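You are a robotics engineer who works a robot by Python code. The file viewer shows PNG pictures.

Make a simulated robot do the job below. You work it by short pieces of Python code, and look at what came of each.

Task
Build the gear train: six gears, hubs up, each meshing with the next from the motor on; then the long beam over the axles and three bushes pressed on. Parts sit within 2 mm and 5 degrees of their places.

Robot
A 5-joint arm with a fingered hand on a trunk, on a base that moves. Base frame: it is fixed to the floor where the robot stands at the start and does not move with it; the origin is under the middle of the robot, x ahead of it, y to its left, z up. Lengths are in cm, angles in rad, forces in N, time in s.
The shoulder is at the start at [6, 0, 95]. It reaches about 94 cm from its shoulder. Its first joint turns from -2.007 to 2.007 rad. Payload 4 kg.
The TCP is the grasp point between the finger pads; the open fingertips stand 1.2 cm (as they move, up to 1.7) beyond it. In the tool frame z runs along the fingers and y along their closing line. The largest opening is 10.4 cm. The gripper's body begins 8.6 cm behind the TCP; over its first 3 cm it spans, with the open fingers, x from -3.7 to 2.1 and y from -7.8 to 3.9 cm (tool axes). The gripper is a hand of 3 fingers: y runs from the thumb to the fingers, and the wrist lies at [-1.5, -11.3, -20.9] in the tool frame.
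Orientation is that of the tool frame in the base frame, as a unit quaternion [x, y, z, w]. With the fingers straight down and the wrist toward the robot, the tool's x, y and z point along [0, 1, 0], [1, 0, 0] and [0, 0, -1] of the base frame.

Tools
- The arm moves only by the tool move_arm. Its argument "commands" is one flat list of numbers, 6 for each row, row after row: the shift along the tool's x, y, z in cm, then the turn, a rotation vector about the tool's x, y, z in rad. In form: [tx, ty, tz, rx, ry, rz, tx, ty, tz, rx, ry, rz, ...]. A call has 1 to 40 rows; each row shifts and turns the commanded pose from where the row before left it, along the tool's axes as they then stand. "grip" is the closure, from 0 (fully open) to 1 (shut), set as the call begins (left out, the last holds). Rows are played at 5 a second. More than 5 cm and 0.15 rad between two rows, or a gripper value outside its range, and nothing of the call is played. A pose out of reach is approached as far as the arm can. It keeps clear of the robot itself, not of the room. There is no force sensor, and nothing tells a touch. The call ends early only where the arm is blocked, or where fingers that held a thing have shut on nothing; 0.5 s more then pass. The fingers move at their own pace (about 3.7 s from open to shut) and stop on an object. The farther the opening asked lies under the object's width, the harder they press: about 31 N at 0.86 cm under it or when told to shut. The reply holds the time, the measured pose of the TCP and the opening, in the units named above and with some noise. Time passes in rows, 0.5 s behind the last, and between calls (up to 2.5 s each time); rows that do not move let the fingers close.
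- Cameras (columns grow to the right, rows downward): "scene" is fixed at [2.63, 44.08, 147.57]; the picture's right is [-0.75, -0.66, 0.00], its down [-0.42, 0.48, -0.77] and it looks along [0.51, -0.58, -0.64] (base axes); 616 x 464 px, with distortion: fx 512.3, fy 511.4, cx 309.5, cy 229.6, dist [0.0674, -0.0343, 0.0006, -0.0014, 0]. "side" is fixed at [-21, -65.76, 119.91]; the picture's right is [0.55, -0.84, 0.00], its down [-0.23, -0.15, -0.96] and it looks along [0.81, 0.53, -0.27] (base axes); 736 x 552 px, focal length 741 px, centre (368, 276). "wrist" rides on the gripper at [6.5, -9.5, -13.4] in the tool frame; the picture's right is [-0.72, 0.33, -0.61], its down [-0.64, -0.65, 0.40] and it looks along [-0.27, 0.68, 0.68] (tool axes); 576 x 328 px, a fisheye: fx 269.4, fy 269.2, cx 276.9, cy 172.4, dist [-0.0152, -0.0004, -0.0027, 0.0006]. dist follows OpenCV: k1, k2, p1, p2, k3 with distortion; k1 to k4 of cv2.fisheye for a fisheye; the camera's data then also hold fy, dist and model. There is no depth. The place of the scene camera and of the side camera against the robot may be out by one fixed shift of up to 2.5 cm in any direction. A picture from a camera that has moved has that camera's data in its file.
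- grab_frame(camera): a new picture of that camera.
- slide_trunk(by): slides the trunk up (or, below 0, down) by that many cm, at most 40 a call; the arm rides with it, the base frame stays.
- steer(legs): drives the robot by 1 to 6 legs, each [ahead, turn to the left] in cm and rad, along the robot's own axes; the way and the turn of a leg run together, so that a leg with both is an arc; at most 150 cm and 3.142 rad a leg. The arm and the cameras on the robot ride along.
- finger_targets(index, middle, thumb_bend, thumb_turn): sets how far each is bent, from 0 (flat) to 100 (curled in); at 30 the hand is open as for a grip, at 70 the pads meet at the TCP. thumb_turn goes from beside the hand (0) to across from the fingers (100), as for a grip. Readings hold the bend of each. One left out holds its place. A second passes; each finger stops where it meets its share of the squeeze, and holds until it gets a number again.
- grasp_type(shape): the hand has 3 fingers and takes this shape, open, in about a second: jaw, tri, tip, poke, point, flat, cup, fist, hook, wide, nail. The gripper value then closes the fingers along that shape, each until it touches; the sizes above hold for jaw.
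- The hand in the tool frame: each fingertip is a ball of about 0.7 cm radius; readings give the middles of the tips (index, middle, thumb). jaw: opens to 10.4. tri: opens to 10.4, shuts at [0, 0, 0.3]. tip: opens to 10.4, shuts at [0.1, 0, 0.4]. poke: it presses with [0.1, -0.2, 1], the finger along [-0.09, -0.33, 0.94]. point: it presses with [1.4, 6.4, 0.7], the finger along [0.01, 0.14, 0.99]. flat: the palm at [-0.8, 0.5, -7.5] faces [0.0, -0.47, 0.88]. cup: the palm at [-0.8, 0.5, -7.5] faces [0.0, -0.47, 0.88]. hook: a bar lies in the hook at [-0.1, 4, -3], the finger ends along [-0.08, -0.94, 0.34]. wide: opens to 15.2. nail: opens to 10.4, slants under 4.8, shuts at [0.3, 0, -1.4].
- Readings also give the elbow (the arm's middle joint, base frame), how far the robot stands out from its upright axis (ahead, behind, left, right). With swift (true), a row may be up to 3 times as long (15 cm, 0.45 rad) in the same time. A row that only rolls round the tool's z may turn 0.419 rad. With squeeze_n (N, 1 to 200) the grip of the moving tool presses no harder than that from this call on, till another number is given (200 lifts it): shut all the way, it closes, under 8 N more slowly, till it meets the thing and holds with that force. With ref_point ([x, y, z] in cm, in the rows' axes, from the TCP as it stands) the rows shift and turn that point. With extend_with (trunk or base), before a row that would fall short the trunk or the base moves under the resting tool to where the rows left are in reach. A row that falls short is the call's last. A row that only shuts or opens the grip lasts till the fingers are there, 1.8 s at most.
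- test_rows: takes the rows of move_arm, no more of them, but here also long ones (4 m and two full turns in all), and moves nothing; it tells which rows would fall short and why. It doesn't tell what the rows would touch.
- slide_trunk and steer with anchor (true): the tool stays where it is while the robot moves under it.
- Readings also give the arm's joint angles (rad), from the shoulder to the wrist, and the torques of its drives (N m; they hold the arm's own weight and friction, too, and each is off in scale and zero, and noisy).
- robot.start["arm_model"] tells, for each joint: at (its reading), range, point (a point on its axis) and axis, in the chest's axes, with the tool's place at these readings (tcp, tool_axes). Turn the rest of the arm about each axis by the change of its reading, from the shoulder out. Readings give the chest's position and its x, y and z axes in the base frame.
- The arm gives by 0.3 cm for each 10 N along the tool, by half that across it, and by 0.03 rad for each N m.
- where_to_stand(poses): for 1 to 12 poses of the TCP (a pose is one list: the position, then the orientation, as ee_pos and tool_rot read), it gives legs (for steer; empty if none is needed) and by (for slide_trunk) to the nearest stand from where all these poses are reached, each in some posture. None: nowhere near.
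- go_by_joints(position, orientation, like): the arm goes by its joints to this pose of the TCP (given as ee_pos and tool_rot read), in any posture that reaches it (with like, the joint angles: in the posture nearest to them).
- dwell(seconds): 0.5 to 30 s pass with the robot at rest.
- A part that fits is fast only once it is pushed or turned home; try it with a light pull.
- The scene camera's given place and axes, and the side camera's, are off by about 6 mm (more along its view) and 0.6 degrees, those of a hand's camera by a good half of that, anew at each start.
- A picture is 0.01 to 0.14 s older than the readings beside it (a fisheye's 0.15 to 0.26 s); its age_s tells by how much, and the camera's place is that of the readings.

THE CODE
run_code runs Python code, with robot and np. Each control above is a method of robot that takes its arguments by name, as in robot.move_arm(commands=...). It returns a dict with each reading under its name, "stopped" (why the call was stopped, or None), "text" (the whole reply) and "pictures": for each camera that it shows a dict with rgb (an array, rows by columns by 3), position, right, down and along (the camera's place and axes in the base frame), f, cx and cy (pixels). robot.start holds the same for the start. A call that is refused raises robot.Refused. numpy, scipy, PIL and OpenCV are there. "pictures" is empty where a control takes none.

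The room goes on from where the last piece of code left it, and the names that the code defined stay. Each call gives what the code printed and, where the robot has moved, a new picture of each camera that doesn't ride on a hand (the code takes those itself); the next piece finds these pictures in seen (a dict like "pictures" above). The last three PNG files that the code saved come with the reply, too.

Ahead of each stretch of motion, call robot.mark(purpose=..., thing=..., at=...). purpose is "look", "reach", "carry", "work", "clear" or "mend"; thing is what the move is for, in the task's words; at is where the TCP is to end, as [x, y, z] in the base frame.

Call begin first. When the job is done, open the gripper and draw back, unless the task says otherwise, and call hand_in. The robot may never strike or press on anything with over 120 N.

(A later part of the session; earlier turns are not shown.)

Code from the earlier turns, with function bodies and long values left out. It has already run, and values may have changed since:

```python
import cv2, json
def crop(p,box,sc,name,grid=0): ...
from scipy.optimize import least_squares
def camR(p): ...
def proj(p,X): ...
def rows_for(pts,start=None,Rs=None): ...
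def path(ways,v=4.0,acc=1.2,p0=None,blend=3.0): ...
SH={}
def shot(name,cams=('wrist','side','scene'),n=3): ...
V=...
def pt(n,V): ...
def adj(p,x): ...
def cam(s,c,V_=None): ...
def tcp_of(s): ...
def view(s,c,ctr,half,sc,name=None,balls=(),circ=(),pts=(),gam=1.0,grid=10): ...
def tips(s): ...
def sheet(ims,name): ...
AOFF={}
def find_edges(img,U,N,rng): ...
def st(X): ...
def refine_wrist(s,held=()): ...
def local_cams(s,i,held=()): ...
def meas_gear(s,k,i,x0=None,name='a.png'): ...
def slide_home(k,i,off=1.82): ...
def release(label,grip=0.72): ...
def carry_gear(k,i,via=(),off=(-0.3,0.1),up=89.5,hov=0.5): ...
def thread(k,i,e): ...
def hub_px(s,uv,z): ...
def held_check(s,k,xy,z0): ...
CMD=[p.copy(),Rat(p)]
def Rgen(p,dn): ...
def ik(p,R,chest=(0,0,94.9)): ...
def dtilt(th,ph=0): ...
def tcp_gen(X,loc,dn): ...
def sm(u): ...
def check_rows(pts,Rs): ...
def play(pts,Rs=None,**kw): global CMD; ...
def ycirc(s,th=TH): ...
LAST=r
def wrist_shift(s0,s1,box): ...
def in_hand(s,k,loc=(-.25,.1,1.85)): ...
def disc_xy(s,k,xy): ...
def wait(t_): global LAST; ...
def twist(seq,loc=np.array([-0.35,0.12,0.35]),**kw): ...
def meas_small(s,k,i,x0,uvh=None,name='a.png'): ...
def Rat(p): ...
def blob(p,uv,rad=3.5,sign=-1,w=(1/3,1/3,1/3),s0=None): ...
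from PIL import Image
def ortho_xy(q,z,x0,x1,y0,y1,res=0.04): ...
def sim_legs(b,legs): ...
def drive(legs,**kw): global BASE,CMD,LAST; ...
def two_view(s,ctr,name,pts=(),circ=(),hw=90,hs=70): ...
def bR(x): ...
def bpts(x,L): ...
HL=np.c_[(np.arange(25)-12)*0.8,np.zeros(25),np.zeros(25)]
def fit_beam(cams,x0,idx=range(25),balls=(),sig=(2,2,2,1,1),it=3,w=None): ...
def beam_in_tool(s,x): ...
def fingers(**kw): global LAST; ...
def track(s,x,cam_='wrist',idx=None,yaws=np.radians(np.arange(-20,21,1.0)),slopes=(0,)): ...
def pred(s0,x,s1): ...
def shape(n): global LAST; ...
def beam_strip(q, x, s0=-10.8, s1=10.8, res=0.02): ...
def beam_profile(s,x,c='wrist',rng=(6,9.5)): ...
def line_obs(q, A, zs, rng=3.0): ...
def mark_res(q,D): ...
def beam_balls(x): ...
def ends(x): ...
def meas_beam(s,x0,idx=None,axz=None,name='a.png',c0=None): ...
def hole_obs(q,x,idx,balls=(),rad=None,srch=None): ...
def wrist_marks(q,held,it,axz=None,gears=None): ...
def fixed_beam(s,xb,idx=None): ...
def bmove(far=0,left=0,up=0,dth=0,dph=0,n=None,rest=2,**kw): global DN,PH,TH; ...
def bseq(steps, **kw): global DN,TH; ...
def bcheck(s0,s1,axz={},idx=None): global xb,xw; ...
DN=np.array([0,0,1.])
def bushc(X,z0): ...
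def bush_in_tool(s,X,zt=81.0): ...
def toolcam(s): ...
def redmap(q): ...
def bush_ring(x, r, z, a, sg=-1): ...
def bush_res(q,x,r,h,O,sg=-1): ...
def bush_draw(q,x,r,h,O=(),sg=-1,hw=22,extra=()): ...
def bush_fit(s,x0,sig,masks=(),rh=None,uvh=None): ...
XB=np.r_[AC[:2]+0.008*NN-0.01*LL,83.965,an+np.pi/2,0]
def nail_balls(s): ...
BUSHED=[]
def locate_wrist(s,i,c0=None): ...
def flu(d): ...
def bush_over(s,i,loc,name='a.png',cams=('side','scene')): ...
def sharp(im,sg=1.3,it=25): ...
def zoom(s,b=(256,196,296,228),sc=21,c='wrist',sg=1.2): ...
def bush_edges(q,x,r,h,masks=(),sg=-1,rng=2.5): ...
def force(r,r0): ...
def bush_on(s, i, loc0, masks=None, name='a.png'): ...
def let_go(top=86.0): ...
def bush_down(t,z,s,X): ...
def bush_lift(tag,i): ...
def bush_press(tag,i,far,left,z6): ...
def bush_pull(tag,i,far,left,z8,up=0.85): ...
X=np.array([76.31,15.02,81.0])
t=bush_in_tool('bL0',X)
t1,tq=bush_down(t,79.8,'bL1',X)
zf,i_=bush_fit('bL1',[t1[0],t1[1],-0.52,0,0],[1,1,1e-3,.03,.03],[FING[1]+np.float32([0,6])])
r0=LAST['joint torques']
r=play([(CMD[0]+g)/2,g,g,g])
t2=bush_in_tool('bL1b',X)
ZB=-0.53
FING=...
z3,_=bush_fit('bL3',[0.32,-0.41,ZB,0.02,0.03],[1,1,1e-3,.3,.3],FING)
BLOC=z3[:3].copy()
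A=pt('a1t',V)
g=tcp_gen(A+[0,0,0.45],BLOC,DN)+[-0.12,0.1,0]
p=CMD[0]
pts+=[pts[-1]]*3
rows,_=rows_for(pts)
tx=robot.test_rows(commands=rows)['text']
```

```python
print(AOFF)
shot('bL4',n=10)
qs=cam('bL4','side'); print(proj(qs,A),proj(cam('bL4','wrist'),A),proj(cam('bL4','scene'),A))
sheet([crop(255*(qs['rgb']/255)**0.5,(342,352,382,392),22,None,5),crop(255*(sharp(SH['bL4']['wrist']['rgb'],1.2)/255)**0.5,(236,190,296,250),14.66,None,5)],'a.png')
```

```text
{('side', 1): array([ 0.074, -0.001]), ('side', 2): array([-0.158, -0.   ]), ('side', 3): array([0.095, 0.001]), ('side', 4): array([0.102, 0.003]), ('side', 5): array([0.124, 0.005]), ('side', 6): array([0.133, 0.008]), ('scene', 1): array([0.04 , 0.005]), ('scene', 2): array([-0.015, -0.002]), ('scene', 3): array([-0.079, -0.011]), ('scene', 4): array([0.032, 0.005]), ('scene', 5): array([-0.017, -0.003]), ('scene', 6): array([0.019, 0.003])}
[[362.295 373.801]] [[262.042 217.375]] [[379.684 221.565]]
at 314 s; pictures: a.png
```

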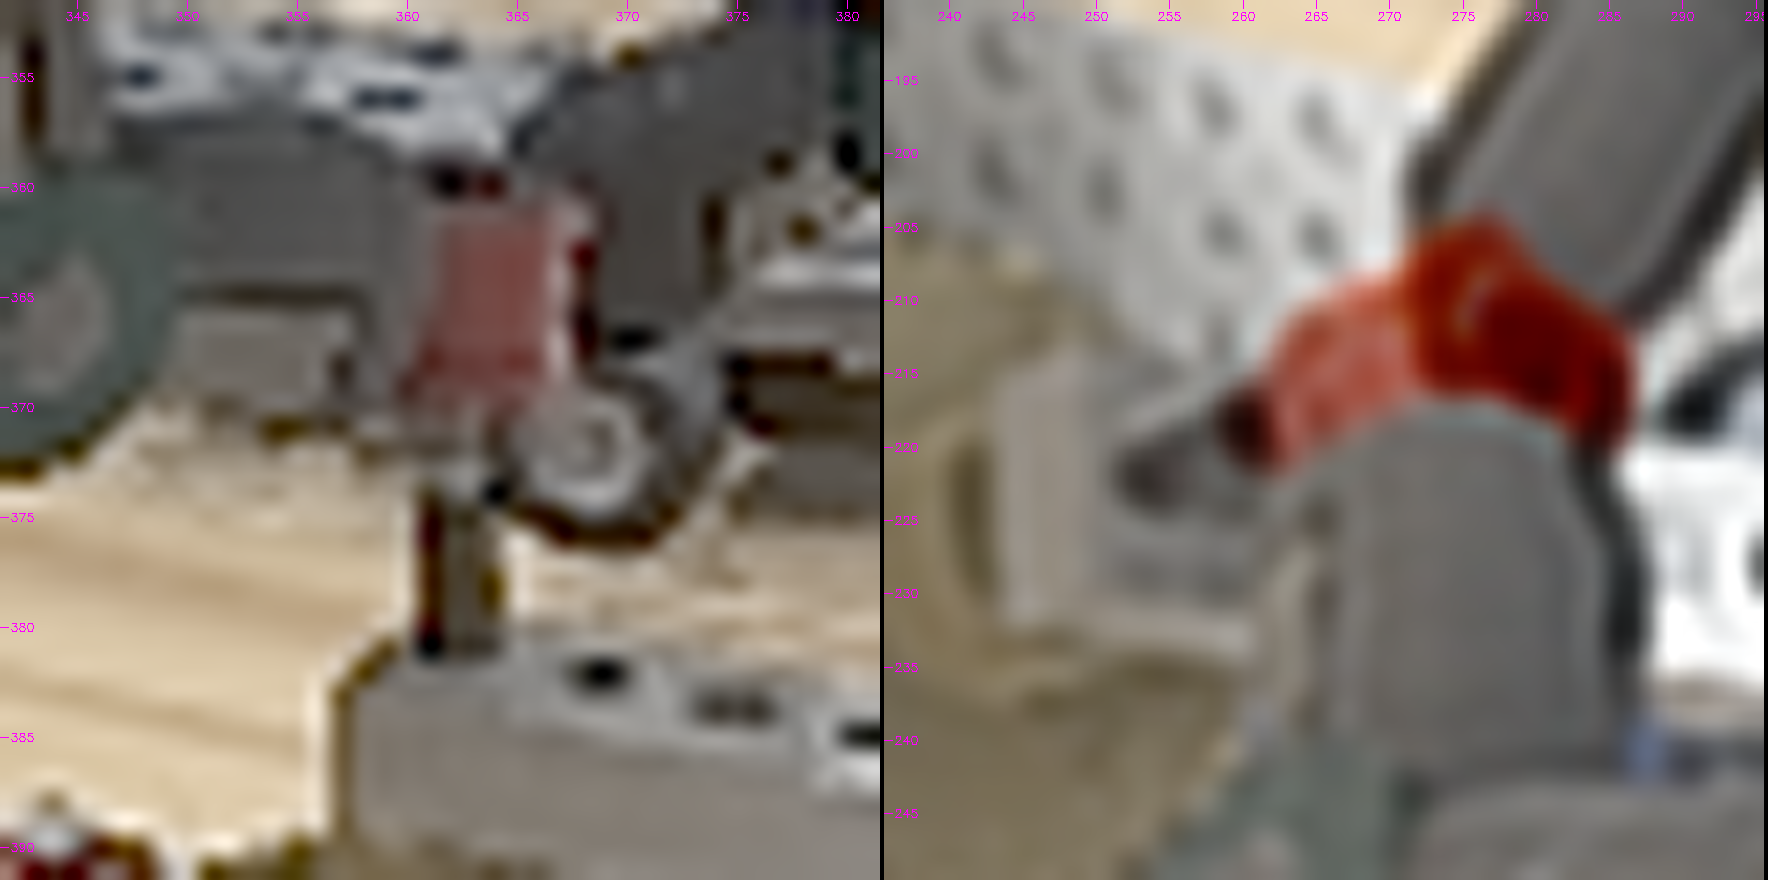

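```python
print(HL[:3],[k for k in V.keys() if not str(k).startswith('n_')])
def axle_marks(q,i,held,rng):
    A=pt(f'a{i}t',V); B=np.r_[A[:2],XB[2]]; d=(B-q['position'])*[1,1,0]; d/=np.linalg.norm(d); n=np.array([-d[1],d[0],0]); P=[];Q=[]
    for sg in(-1,1):
        for z in np.linspace(0.05,0.8,6): P.append(B+[0,0,z]+sg*.235*n); Q.append(P[-1]+sg*.05*n)
    for a in np.linspace(-1.2,1.2,7):
        e=-d*np.cos(a)+n*np.sin(a); P.append(B+.25*e); Q.append(P[-1]+.05*e)
    P=np.array(P); U=proj(q,P); N=proj(q,np.array(Q))-U; N/=np.linalg.norm(N,axis=1)[:,None]
    if 'sh' not in q: q['sh']=sharp(q['rgb'],1.2)
    t,g=find_edges(q['sh'],U,N,rng); ok=(g>2.5)&(U[:,0]<260)
    return [('axle',P[ok],(U+N*t[:,None])[ok],N[ok],np.full(ok.sum(),1.5))] if ok.any() else []
def locate1(s,i=1,c0=None,draw=None):
    q0=cam(s,'wrist'); p,R=tcp_of(s); bb=[(p+R@(BLOC+[0,0,-.45]),0.8)]+[(pt(f'a{j}t',V)-[0,0,.4],0.8) for j in BUSHED]; held=beam_balls(XB)+bb
    pr=np.array([0,0,0,-0.001,0.004,0.]); c=pr.copy() if c0 is None else c0.copy()
    for it in range(4):
        q=adj(q0,c); D=wrist_marks(q,held,min(it,2))+(axle_marks(q,i,bb,1.5) if it else [])
        f=lambda c:np.r_[mark_res(adj(q0,c),D),c[:3]/0.2,(c-pr)[3:]/0.003]
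        so=least_squares(f,c,x_scale=[.05]*3+[.002]*3); c=so.x
    q=adj(q0,c); SH[s]['q']=q; SH[s]['c']=c
    print('wrist fix',c,[(nm,len(P),(((proj(q,P)-E)*N).sum(1)).mean().round(2)) for nm,P,E,N,w in D])
    if draw:
        b=(105,150,305,300); sc=8; im=crop(255*(q['rgb']/255)**0.6,b,sc,None,20); tp=lambda u:tuple(int(v) for v in(((u-b[:2]+0.5)*sc-0.5)*16).round())
        for nm,P,E,N,w in D:
            for u,e in zip(proj(q,P),E): cv2.circle(im,tp(u),30,(0,255,0),-1,cv2.LINE_AA,4); cv2.circle(im,tp(e),22,(255,0,255),-1,cv2.LINE_AA,4)
        sheet([im],draw)
    qt=toolcam(s); Rt=camR(q).T@camR(qt); return q,q['position']-Rt@qt['position'],Rt
locate_holes=locate_wrist; locate_wrist=locate1
locate1('bL4',draw='b.png')
z4,i4=bush_fit('bL4',z3[:5],[1,1,1e-3,.3,.3],FING)
x=bush_over('bL4',1,z4[:5],'a.png')
```

```text
[[-9.6  0.   0. ]
 [-8.8  0.   0. ]
 [-8.   0.   0. ]] ['scene', 'side', 'mount', 'shift', 'zt', 'h', 'ax', 'beam', 'tan', 'blue', 'grey', 'yellow', 'green', 'black', 'bushL', 'bushM', 'bushR', 's1', 's2', 's3', 't1', 't2', 't3', 'p1', 'p2', 'p3', 'p4']
wrist fix [ 0.058 -0.06   0.041 -0.     0.003  0.001] [('far', 30, np.float64(-0.1)), ('near', 71, np.float64(0.03)), ('tan', 80, np.float64(-0.09)), ('black', 26, np.float64(0.22)), ('pin', 2, np.float64(0.37)), ('p3', 2, np.float64(0.44)), ('axle', 15, np.float64(0.14))]
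bL4 bush bottom in tool [ 0.34  -0.411 -0.53 ] tilt [-0.007  0.043] r,h [0.625 1.047] rms 0.28 sd [0.01  0.019 0.001 0.013 0.02 ]
wrist fix [ 0.058 -0.06   0.041 -0.     0.003  0.001] [('far', 30, np.float64(-0.1)), ('near', 71, np.float64(0.03)), ('tan', 80, np.float64(-0.09)), ('black', 26, np.float64(0.22)), ('pin', 2, np.float64(0.37)), ('p3', 2, np.float64(0.44)), ('axle', 15, np.float64(0.14))]
tcp-cmd [-0.062 -0.253  0.191] bush bottom from axle top (far,left,up) [-0.155 -0.141  0.64 ] tilt [ 0.038 -0.022]
at 314 s; pictures: b.png, a.png
```

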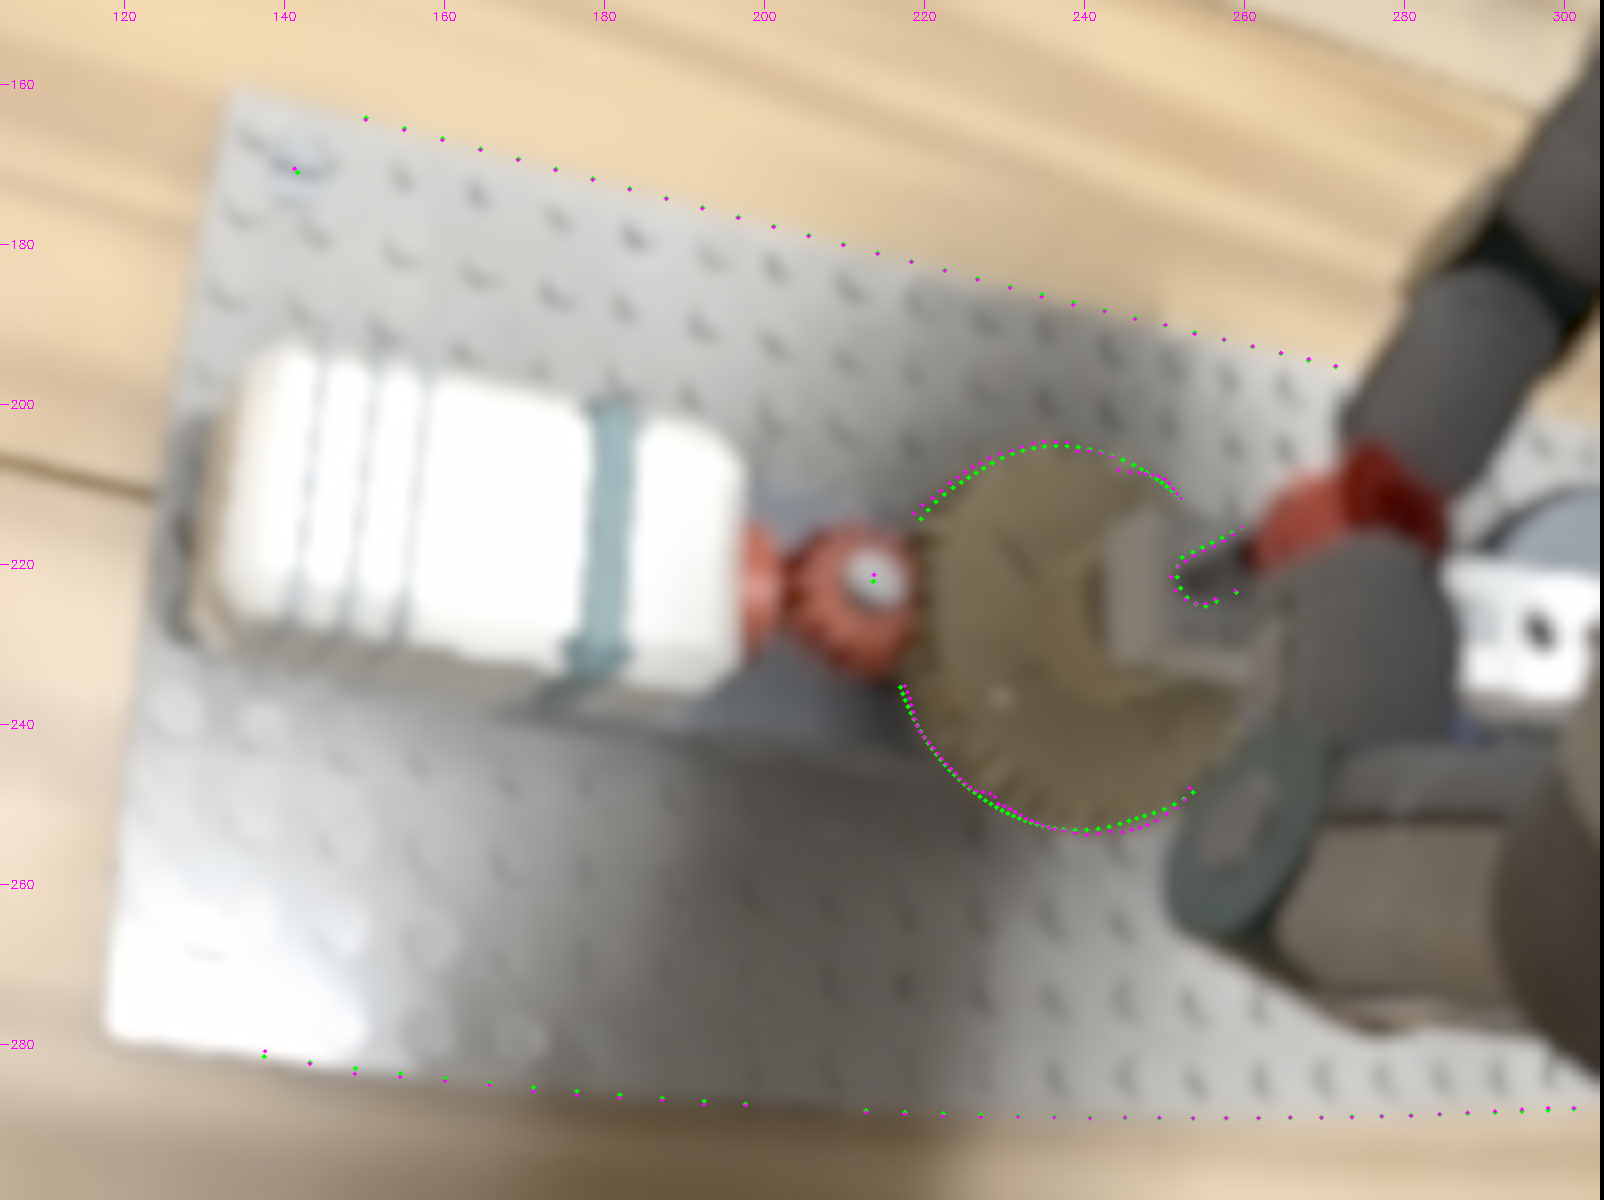

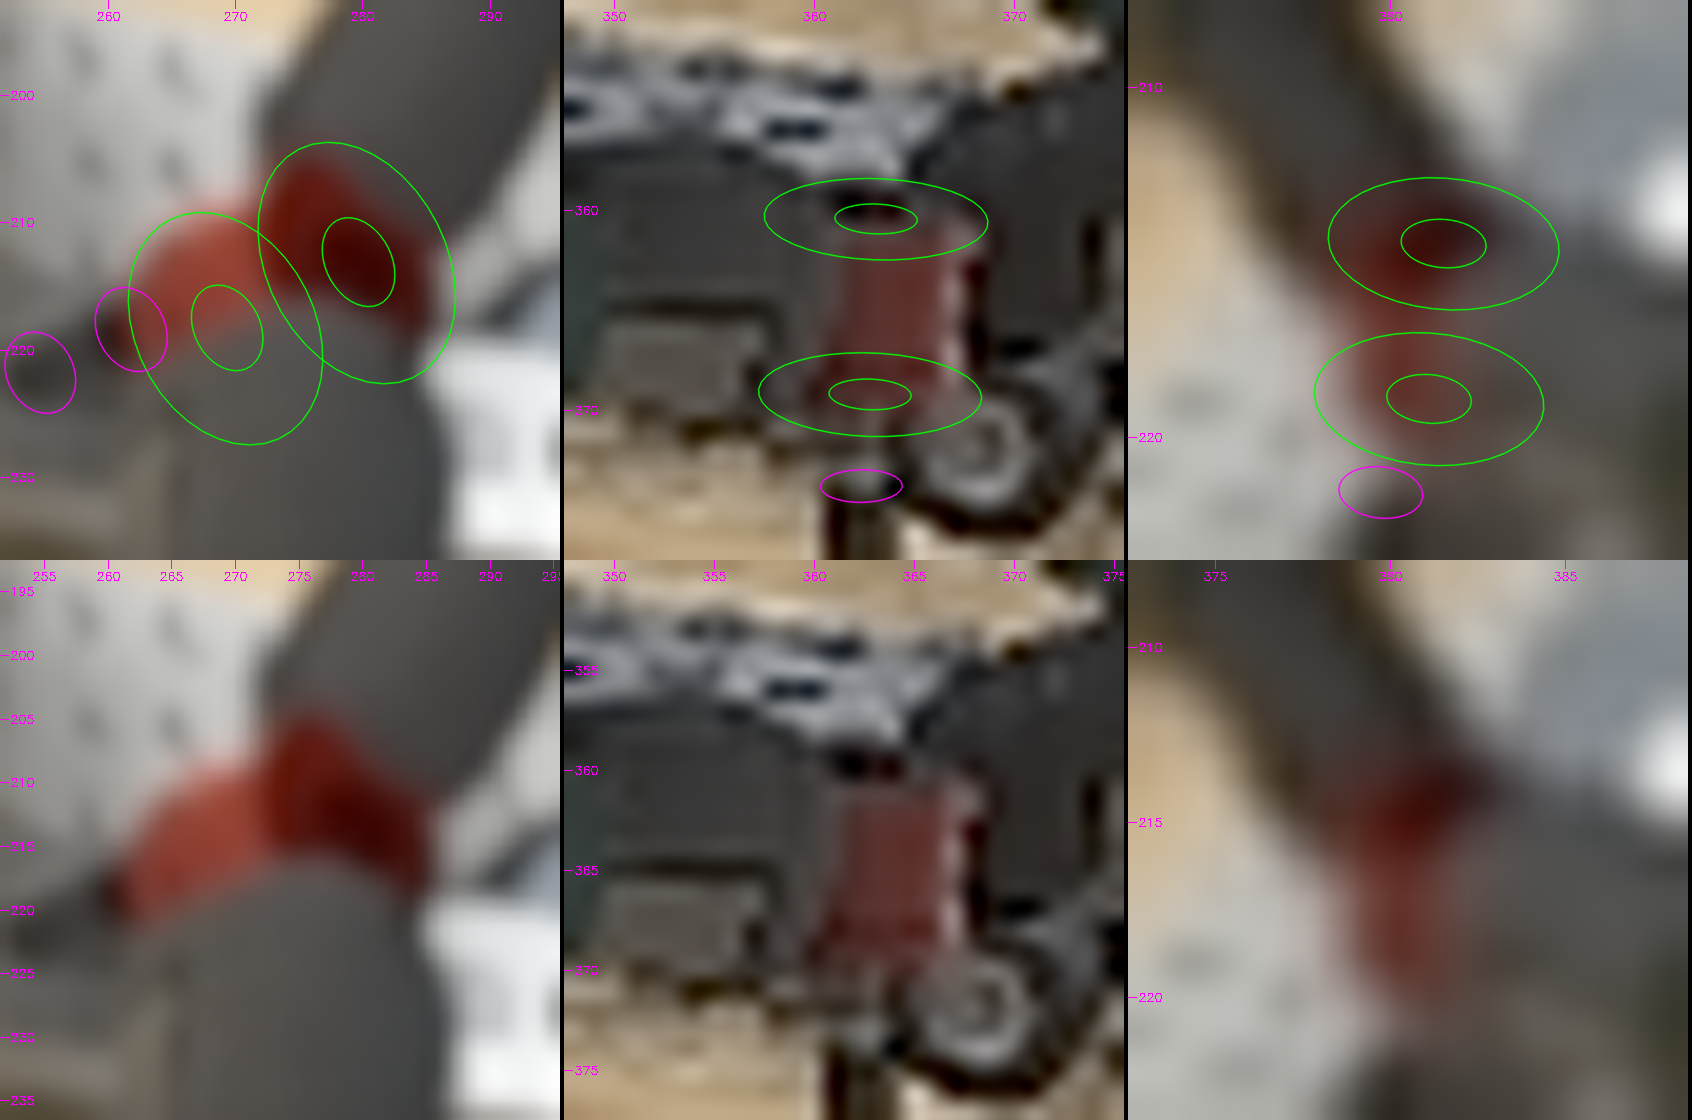

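```python
BLOC=z4[:3].copy()
r=bseq([(0.08,0.08,-0.18),(0.15,0.15,-0.38),(0.155,0.15,-0.47),(0.155,0.15,-0.47),(0.155,0.15,-0.47)]); shot('bL5',n=8)
z5,i5=bush_fit('bL5',z4[:5],[1,1,1e-3,.3,.3],FING); x=bush_over('bL5',1,z5[:5],'a.png')
```

```text
t 314.8 cmd [ 43.308 -22.571  84.277] meas-cmd [ 0.142 -0.129  0.263] rot [ 0.     0.    -0.002] gap 0.55 stop None
   tips [[0.42, 0.49, -1.36], [-0.87, -0.16, -5.58], [0.27, -1.66, -1.41]] bend [76.0, 99.0, 50.0, 100.0] tq [-1.21, -9.7, -0.62, -6.53, 0.17, -0.59, 0.02] chest [0.13, -12.6, 95.08]
bL5 bush bottom in tool [ 0.336 -0.413 -0.53 ] tilt [-0.01   0.044] r,h [0.625 1.047] rms 0.23 sd [0.009 0.018 0.001 0.012 0.021]
wrist fix [ 0.095 -0.065 -0.026 -0.001  0.004  0.001] [('far', 29, np.float64(0.19)), ('near', 74, np.float64(-0.06)), ('tan', 74, np.float64(0.13)), ('black', 27, np.float64(-0.01)), ('pin', 2, np.float64(-0.03)), ('p3', 2, np.float64(-0.57)), ('axle', 6, np.float64(-0.12))]
tcp-cmd [-0.034 -0.226  0.185] bush bottom from axle top (far,left,up) [0.024 0.032 0.166] tilt [ 0.035 -0.029]
at 315 s; pictures: scene, side, a.png
```

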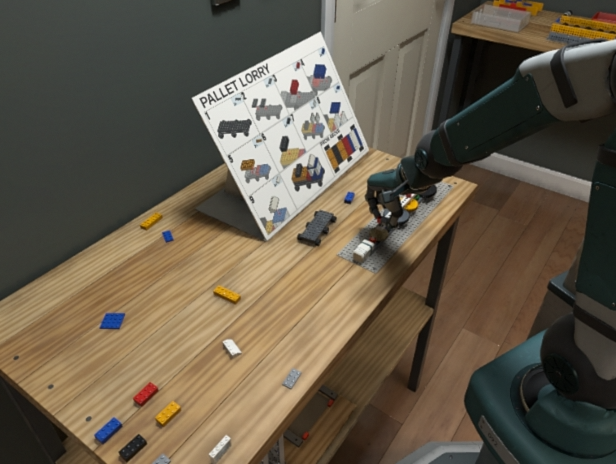

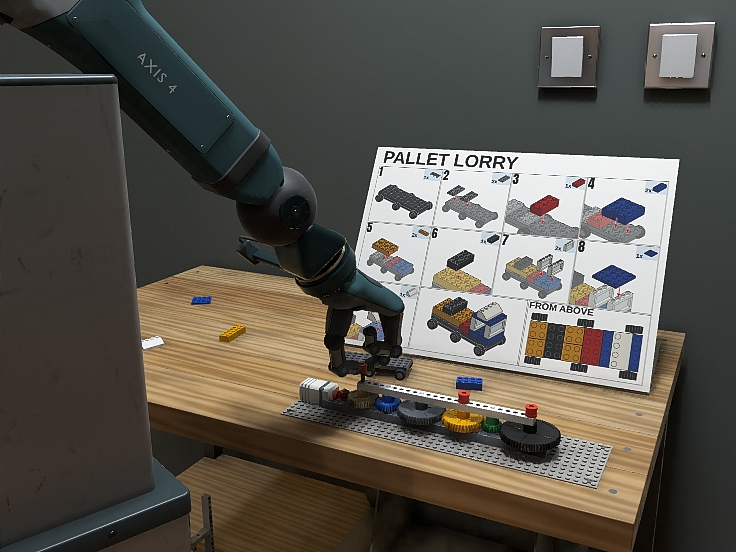

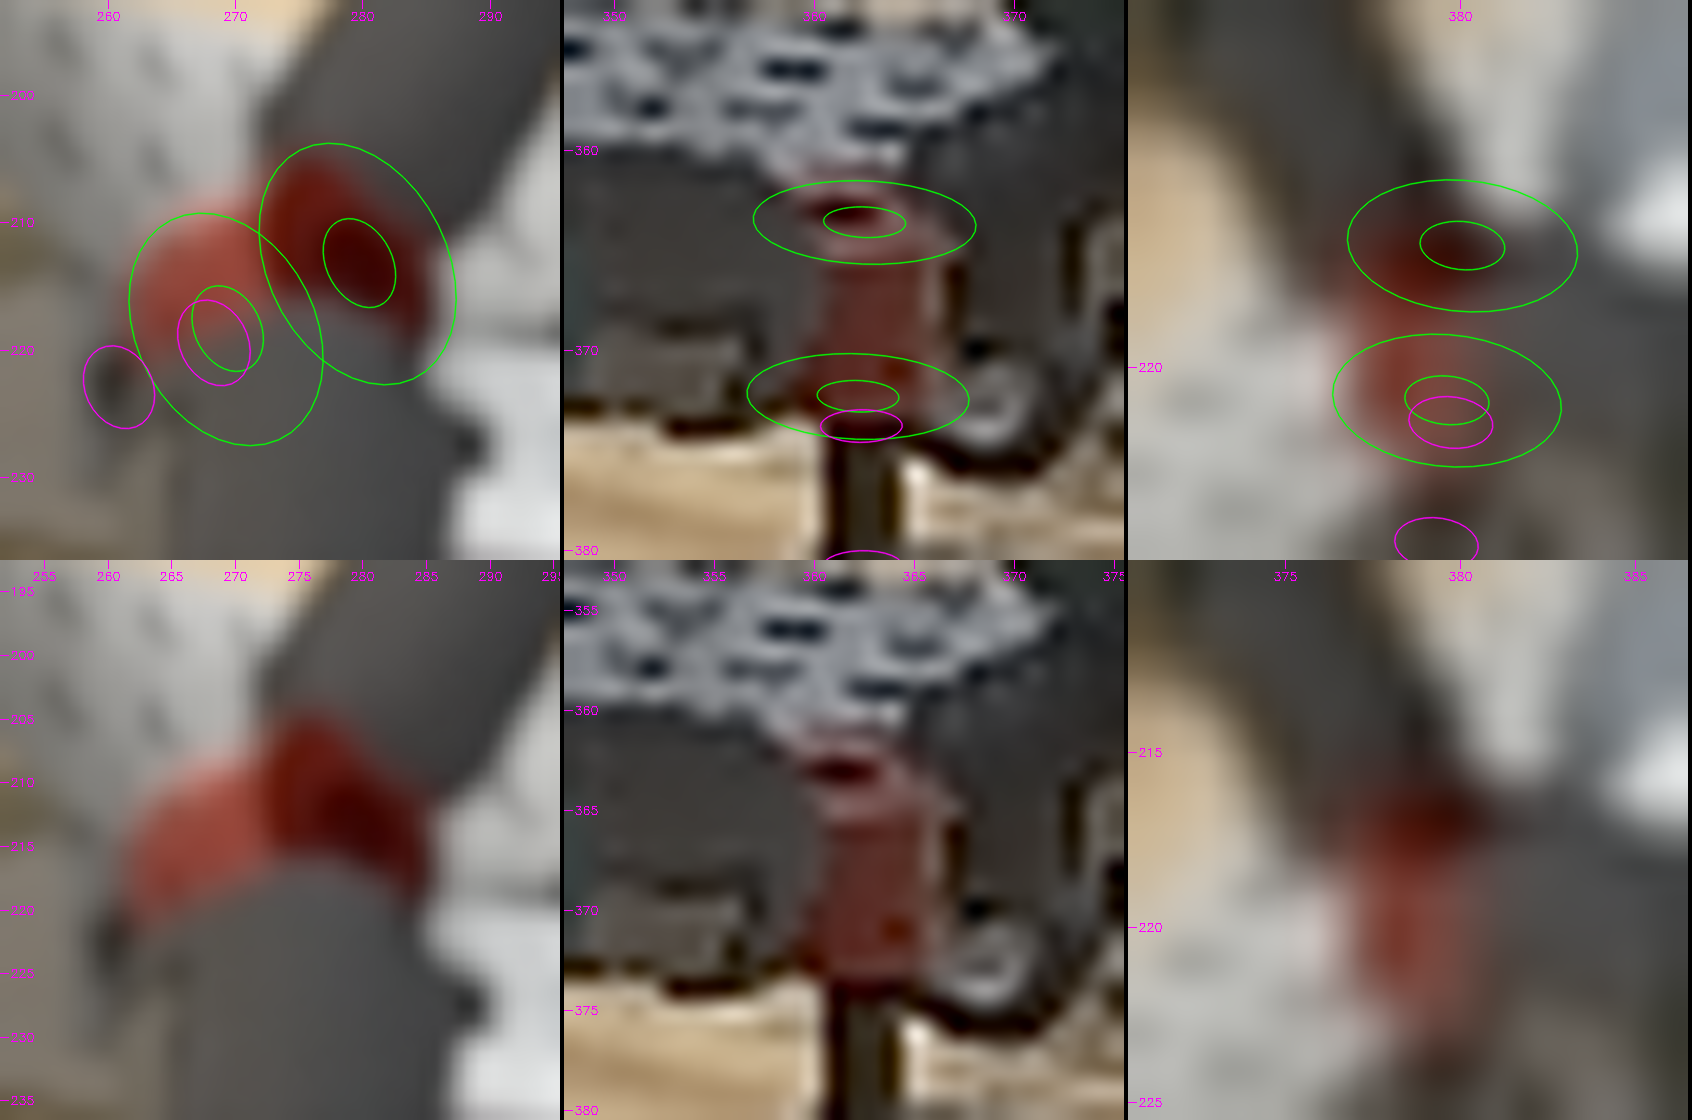

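```python
TQ0=np.mean([SH[s]['r']['joint torques'] for s in('bL4','bL5')],0)
robot.mark(purpose='work',thing='bush',at=[CMD[0][0],CMD[0][1],82.7])
r=bseq([(-0.015,-0.055,z) for z in(-0.06,-0.2,-0.38,-0.54,-0.54,-0.54)]); force(r,TQ0)
shot('bL6',n=6); z6,i6=bush_on('bL6',1,z5[:5]); x=bush_over('bL6',1,z6[:5],'a.png'); sheet([zoom('bL5'),zoom('bL6')],'b.png')
```

```text
t 316.1 cmd [ 43.298 -22.628  83.737] meas-cmd [-0.048 -0.262  0.363] rot [-0.002 -0.001 -0.001] gap 0.55 stop None
   tips [[0.51, 0.49, -1.26], [-0.87, -0.16, -5.58], [0.27, -1.66, -1.41]] bend [76.0, 99.0, 50.0, 100.0] tq [-1.66, -7.65, -0.52, -4.96, 0.21, 0.24, 0.05] chest [0.13, -12.62, 95.08]
   force on hand out, up [2.1 3. ] left -1.4
bL6 bush bottom in tool [ 0.294 -0.351 -0.53 ] tilt [0.017 0.017] r,h [0.625 1.047] rms 0.15 sd [0.009 0.019 0.001 0.012 0.021]
wrist fix [-0.05  -0.043 -0.062 -0.001  0.004  0.   ] [('far', 28, np.float64(-0.08)), ('near', 75, np.float64(-0.05)), ('tan', 74, np.float64(0.03)), ('yellow', 5, np.float64(1.04)), ('black', 26, np.float64(0.47)), ('pin', 2, np.float64(-0.03)), ('p3', 2, np.float64(0.2))]
bush on a1: middle 1.259 over the beam, off line [0.001 0.001], tilt [0.02  0.007]; tcp-cmd [-0.021 -0.262  0.278]
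wrist fix [-0.05  -0.043 -0.062 -0.001  0.004  0.   ] [('far', 28, np.float64(-0.08)), ('near', 75, np.float64(-0.05)), ('tan', 74, np.float64(0.03)), ('yellow', 5, np.float64(1.04)), ('black', 26, np.float64(0.47)), ('pin', 2, np.float64(-0.03)), ('p3', 2, np.float64(0.2))]
tcp-cmd [-0.021 -0.262  0.278] bush bottom from axle top (far,left,up) [ 0.057 -0.125 -0.282] tilt [0.02  0.007]
at 316 s; pictures: scene, side, a.png, b.png
```

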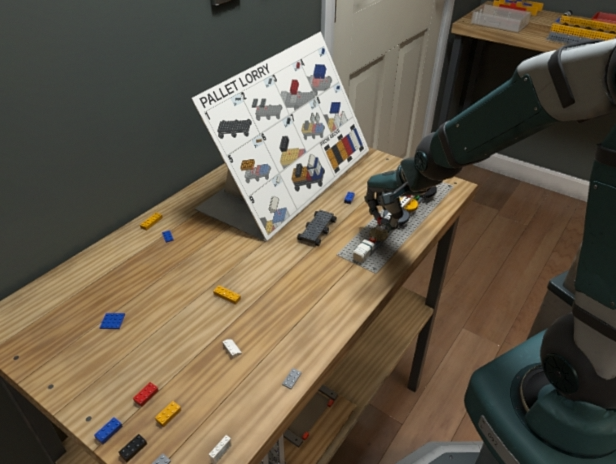

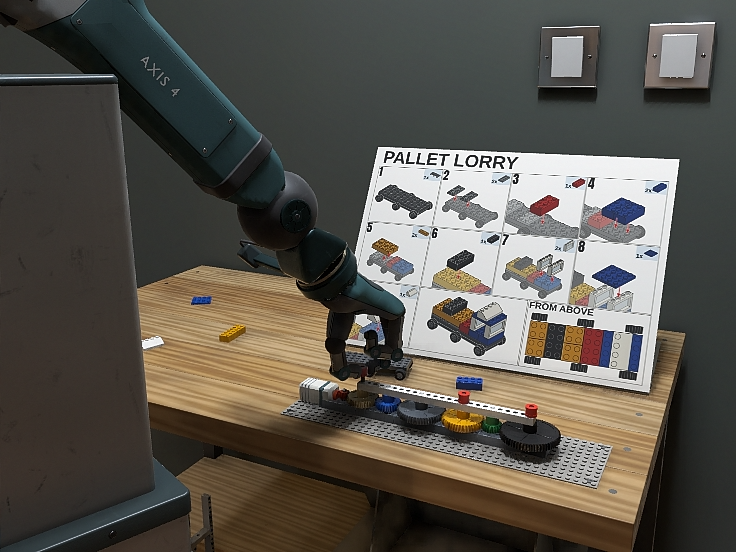

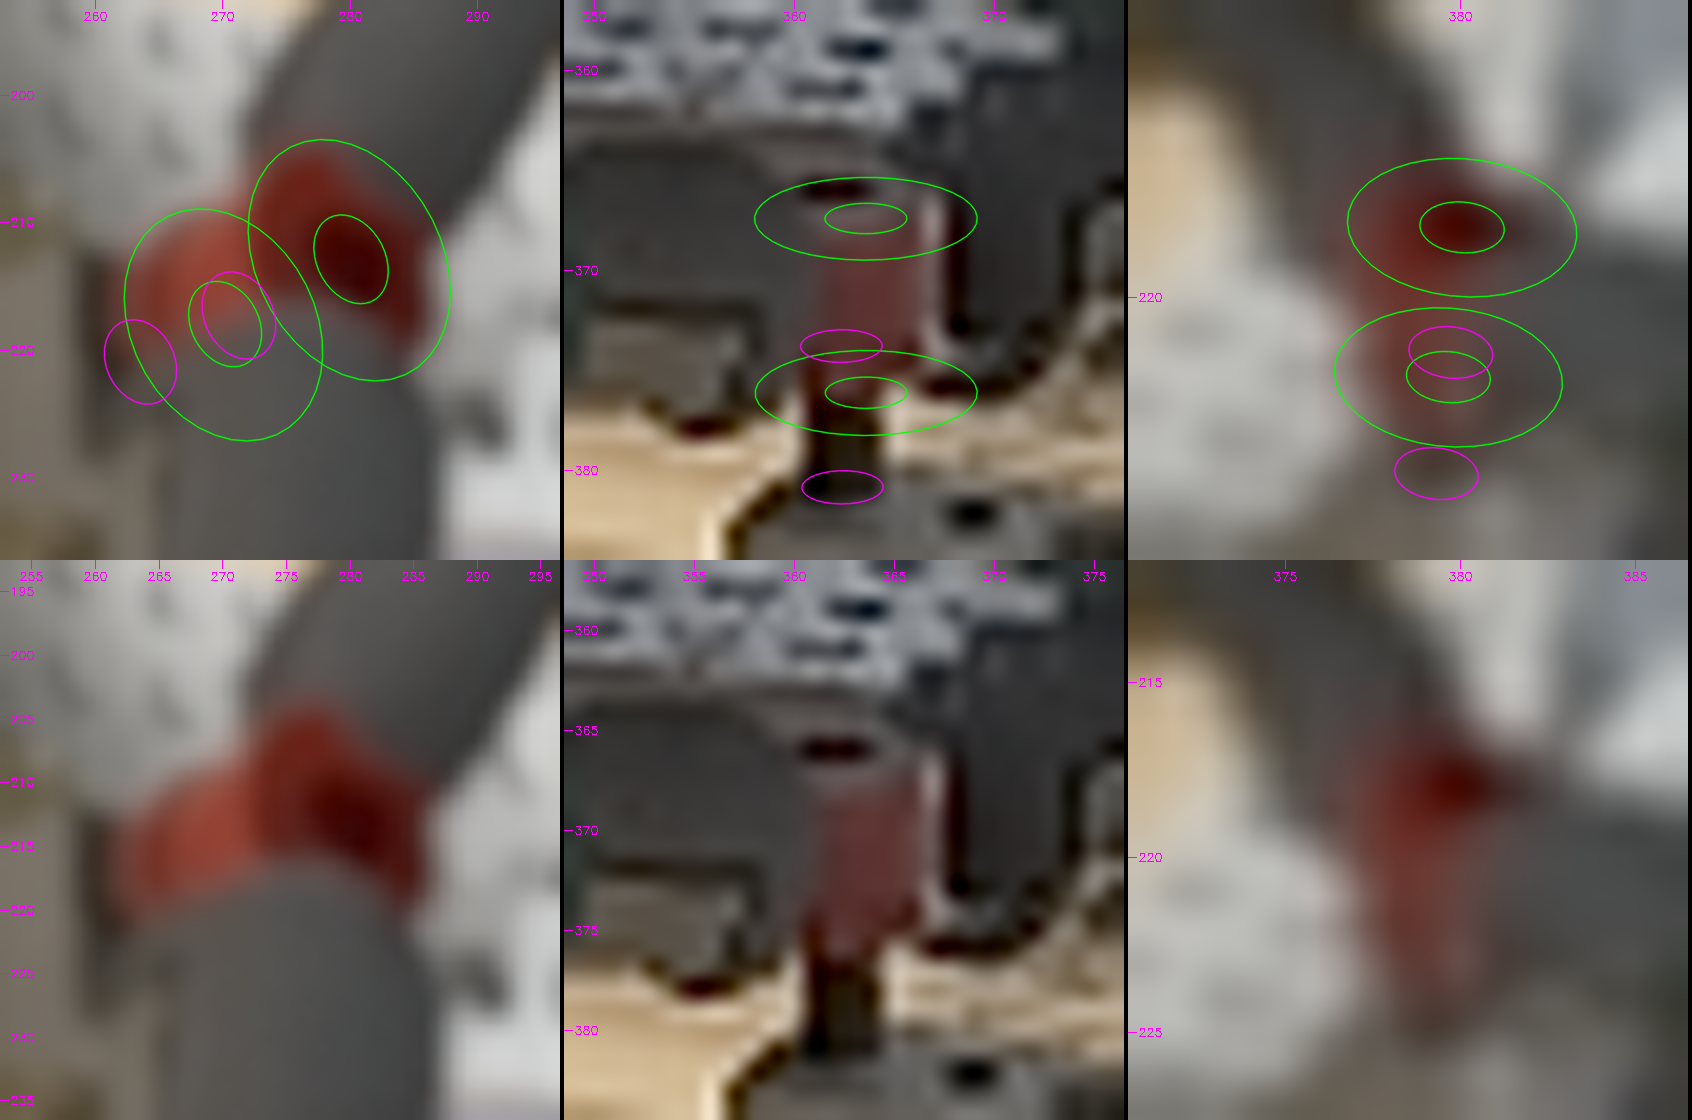

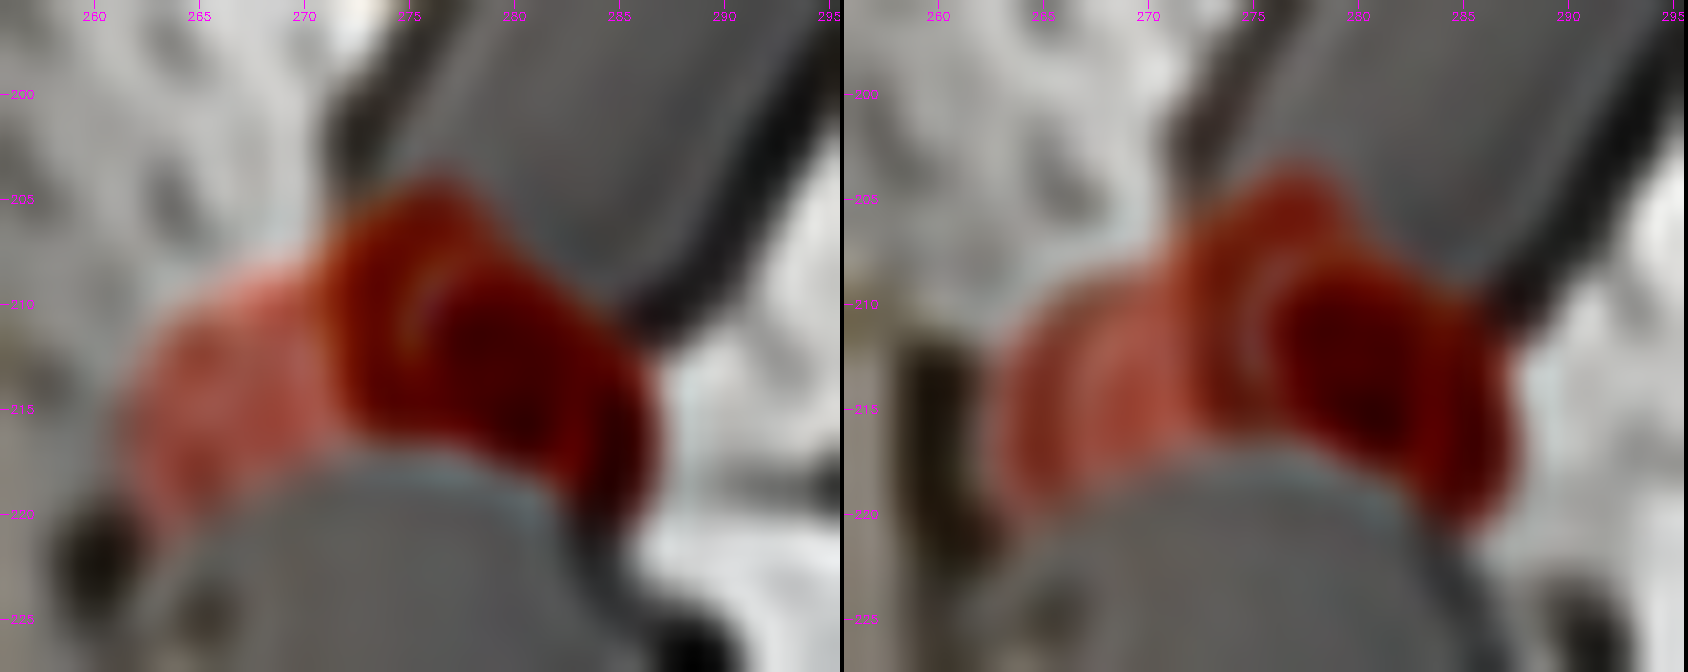

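```python
def darkc(q,uv,ru=3,rv=1.6):
    g=q['rgb'][...,1]; us=np.arange(int(round(uv[0]))-ru,int(round(uv[0]))+ru+1); vs=np.arange(int(round(uv[1]))-2,int(round(uv[1]))+3)
    G=g[np.ix_(vs,us)]; print(us,vs); print(G.round().astype(int))
q=cam('bL_','side')
for i in (4,6):
    u=proj(q,np.r_[pt(f'a{i}t',V)[:2],85.02])[0]; print('a',i,'pred top centre',u); darkc(q,u,4)
print('a1 top centre if on tip',proj(q,A+[0,0,1.047]),'0.125 in',proj(q,A+[0,0,1.047-.125]))
shot('bL6',n=12)
for s,u in(('bL4',(362.7,359.8)),('bL5',(361.3,363.1)),('bL6',(362.1,366))): print(s); darkc(cam(s,'side'),u,6)
L=[crop(255*(cam(s,'side')['rgb']/255)**0.5,(350,356,376,386),22,None,2) for s in('bL5','bL6')]+[crop(255*(q['rgb']/255)**0.9,(450,383,476,413),22,None,2)]
sheet(L,'a.png')
```

```text
a 4 pred top centre [463.484 392.139]
[459 460 461 462 463 464 465 466 467] [390 391 392 393 394]
[[128 128 136 126 119 106 102  92  97]
 [110  90  93 105 114 114 107  99 101]
 [ 84  87  78   0   0   0  14  75  84]
 [ 93  86  76  57  66  68   1  77  80]
 [ 54 101 100 102 104 106 100  94  93]]
a 6 pred top centre [530.997 405.436]
[527 528 529 530 531 532 533 534 535] [403 404 405 406 407]
[[160 159 166 170 173 168 174 163 150]
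 [ 80  81  90  97  99  92  86 115 171]
 [ 75  87  42   5  10  38  85  86  78]
 [ 79  90   6  30  27   8   0  75  80]
 [102  97 100 106 103 103  83  89  82]]
a1 top centre if on tip [[362.224 365.149]] 0.125 in [[362.232 366.185]]
bL4
[357 358 359 360 361 362 363 364 365 366 367 368 369] [358 359 360 361 362]
[[ 23  21  38  87  74  66  73 102   7  20  18  18  22]
 [ 27  26  17  26  12   7  18  22  20  17  15  14  17]
 [ 29  28  25  30  11   0   4   0  30  26  24   7  13]
 [ 26  28  24  29  37  29  28  28  24  23  48  37   9]
 [ 28  30  26  30  35  22  26  24  25  26  53  42   8]]
bL5
[355 356 357 358 359 360 361 362 363 364 365 366 367] [361 362 363 364 365]
[[20 20 27 80 98 58 55 47 36 48 15 23 33]
 [25 29 20 17 50 65 48 65 54 27 13 20 20]
 [26 24 25 25 24  7  0  0 13 54 26 24 15]
 [27 28 28 29 29 37 30 28 34 50 46 44 18]
 [28 28 29 30 30 32 58 52 45 35 31 44 40]]
bL6
[356 357 358 359 360 361 362 363 364 365 366 367 368] [364 365 366 367 368]
[[17 24 34 42 41 39 39 34 35 16 22 20 29]
 [20 21 21 39 47 40 43 41 50 34 18 16 15]
 [24 25 24 22 20  0  0  0 21 48 36 34  9]
 [24 23 25 23 28 36 39 41 46 38 35 77  5]
 [25 26 26 26 28 33 42 36 34 28 26 84  1]]
at 316 s; pictures: a.png
```

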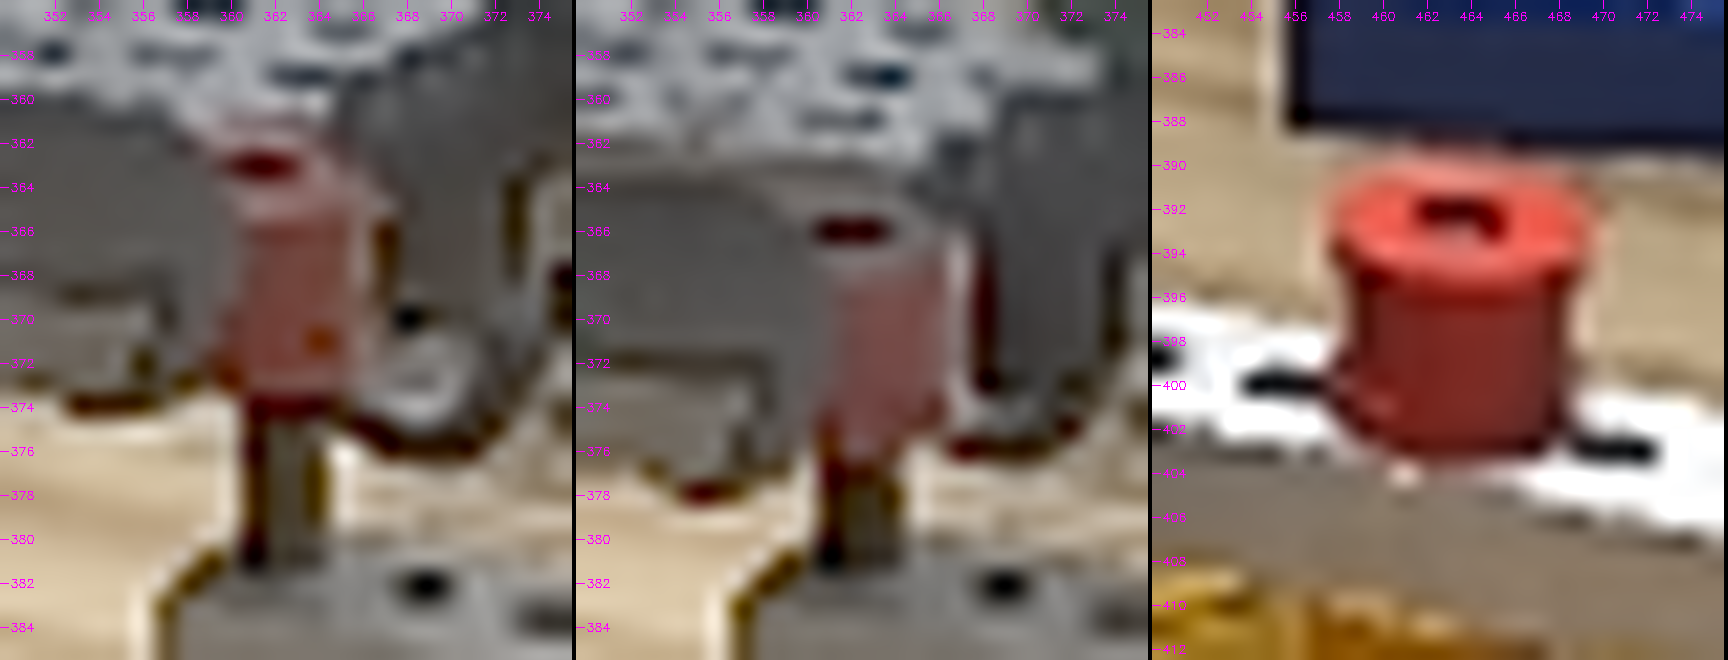

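```python
r=bseq([(0.04,-0.025,0),(0.06,-0.04,-0.02),(0.06,-0.04,-0.06),(0.06,-0.04,-0.06),(0.06,-0.04,-0.06)]); force(r,TQ0)
shot('bL6b',n=6); z6b,i6=bush_on('bL6b',1,z6[:5])
L=[crop(255*(cam(s,'side')['rgb']/255)**0.5,(350,356,376,386),22,None,2) for s in('bL6','bL6b')]
sheet(L,'a.png'); sheet([zoom('bL6'),zoom('bL6b')],'b.png')
```

```text
t 317.2 cmd [ 43.362 -22.662  83.677] meas-cmd [-0.082 -0.248  0.393] rot [ 0.  0. -0.] gap 0.55 stop None
   tips [[0.51, 0.49, -1.26], [-0.87, -0.16, -5.58], [0.27, -1.66, -1.41]] bend [76.0, 99.0, 50.0, 100.0] tq [-1.73, -8.19, -0.59, -5.31, 0.19, -0.09, 0.06] chest [0.12, -12.61, 95.08]
   force on hand out, up [0.9 2.6] left -1.6
bL6b bush bottom in tool [ 0.298 -0.366 -0.53 ] tilt [0.029 0.031] r,h [0.625 1.047] rms 0.31 sd [0.009 0.02  0.001 0.012 0.022]
wrist fix [-0.03  -0.036 -0.06  -0.001  0.004  0.001] [('far', 28, np.float64(-0.07)), ('near', 73, np.float64(-0.09)), ('tan', 74, np.float64(-0.03)), ('yellow', 5, np.float64(1.38)), ('black', 26, np.float64(0.46)), ('pin', 2, np.float64(-0.01)), ('p3', 2, np.float64(0.08))]
bush on a1: middle 1.262 over the beam, off line [0.013 0.009], tilt [0.038 0.012]; tcp-cmd [-0.054 -0.252  0.312]
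at 317 s; pictures: scene, side, a.png, b.png
```

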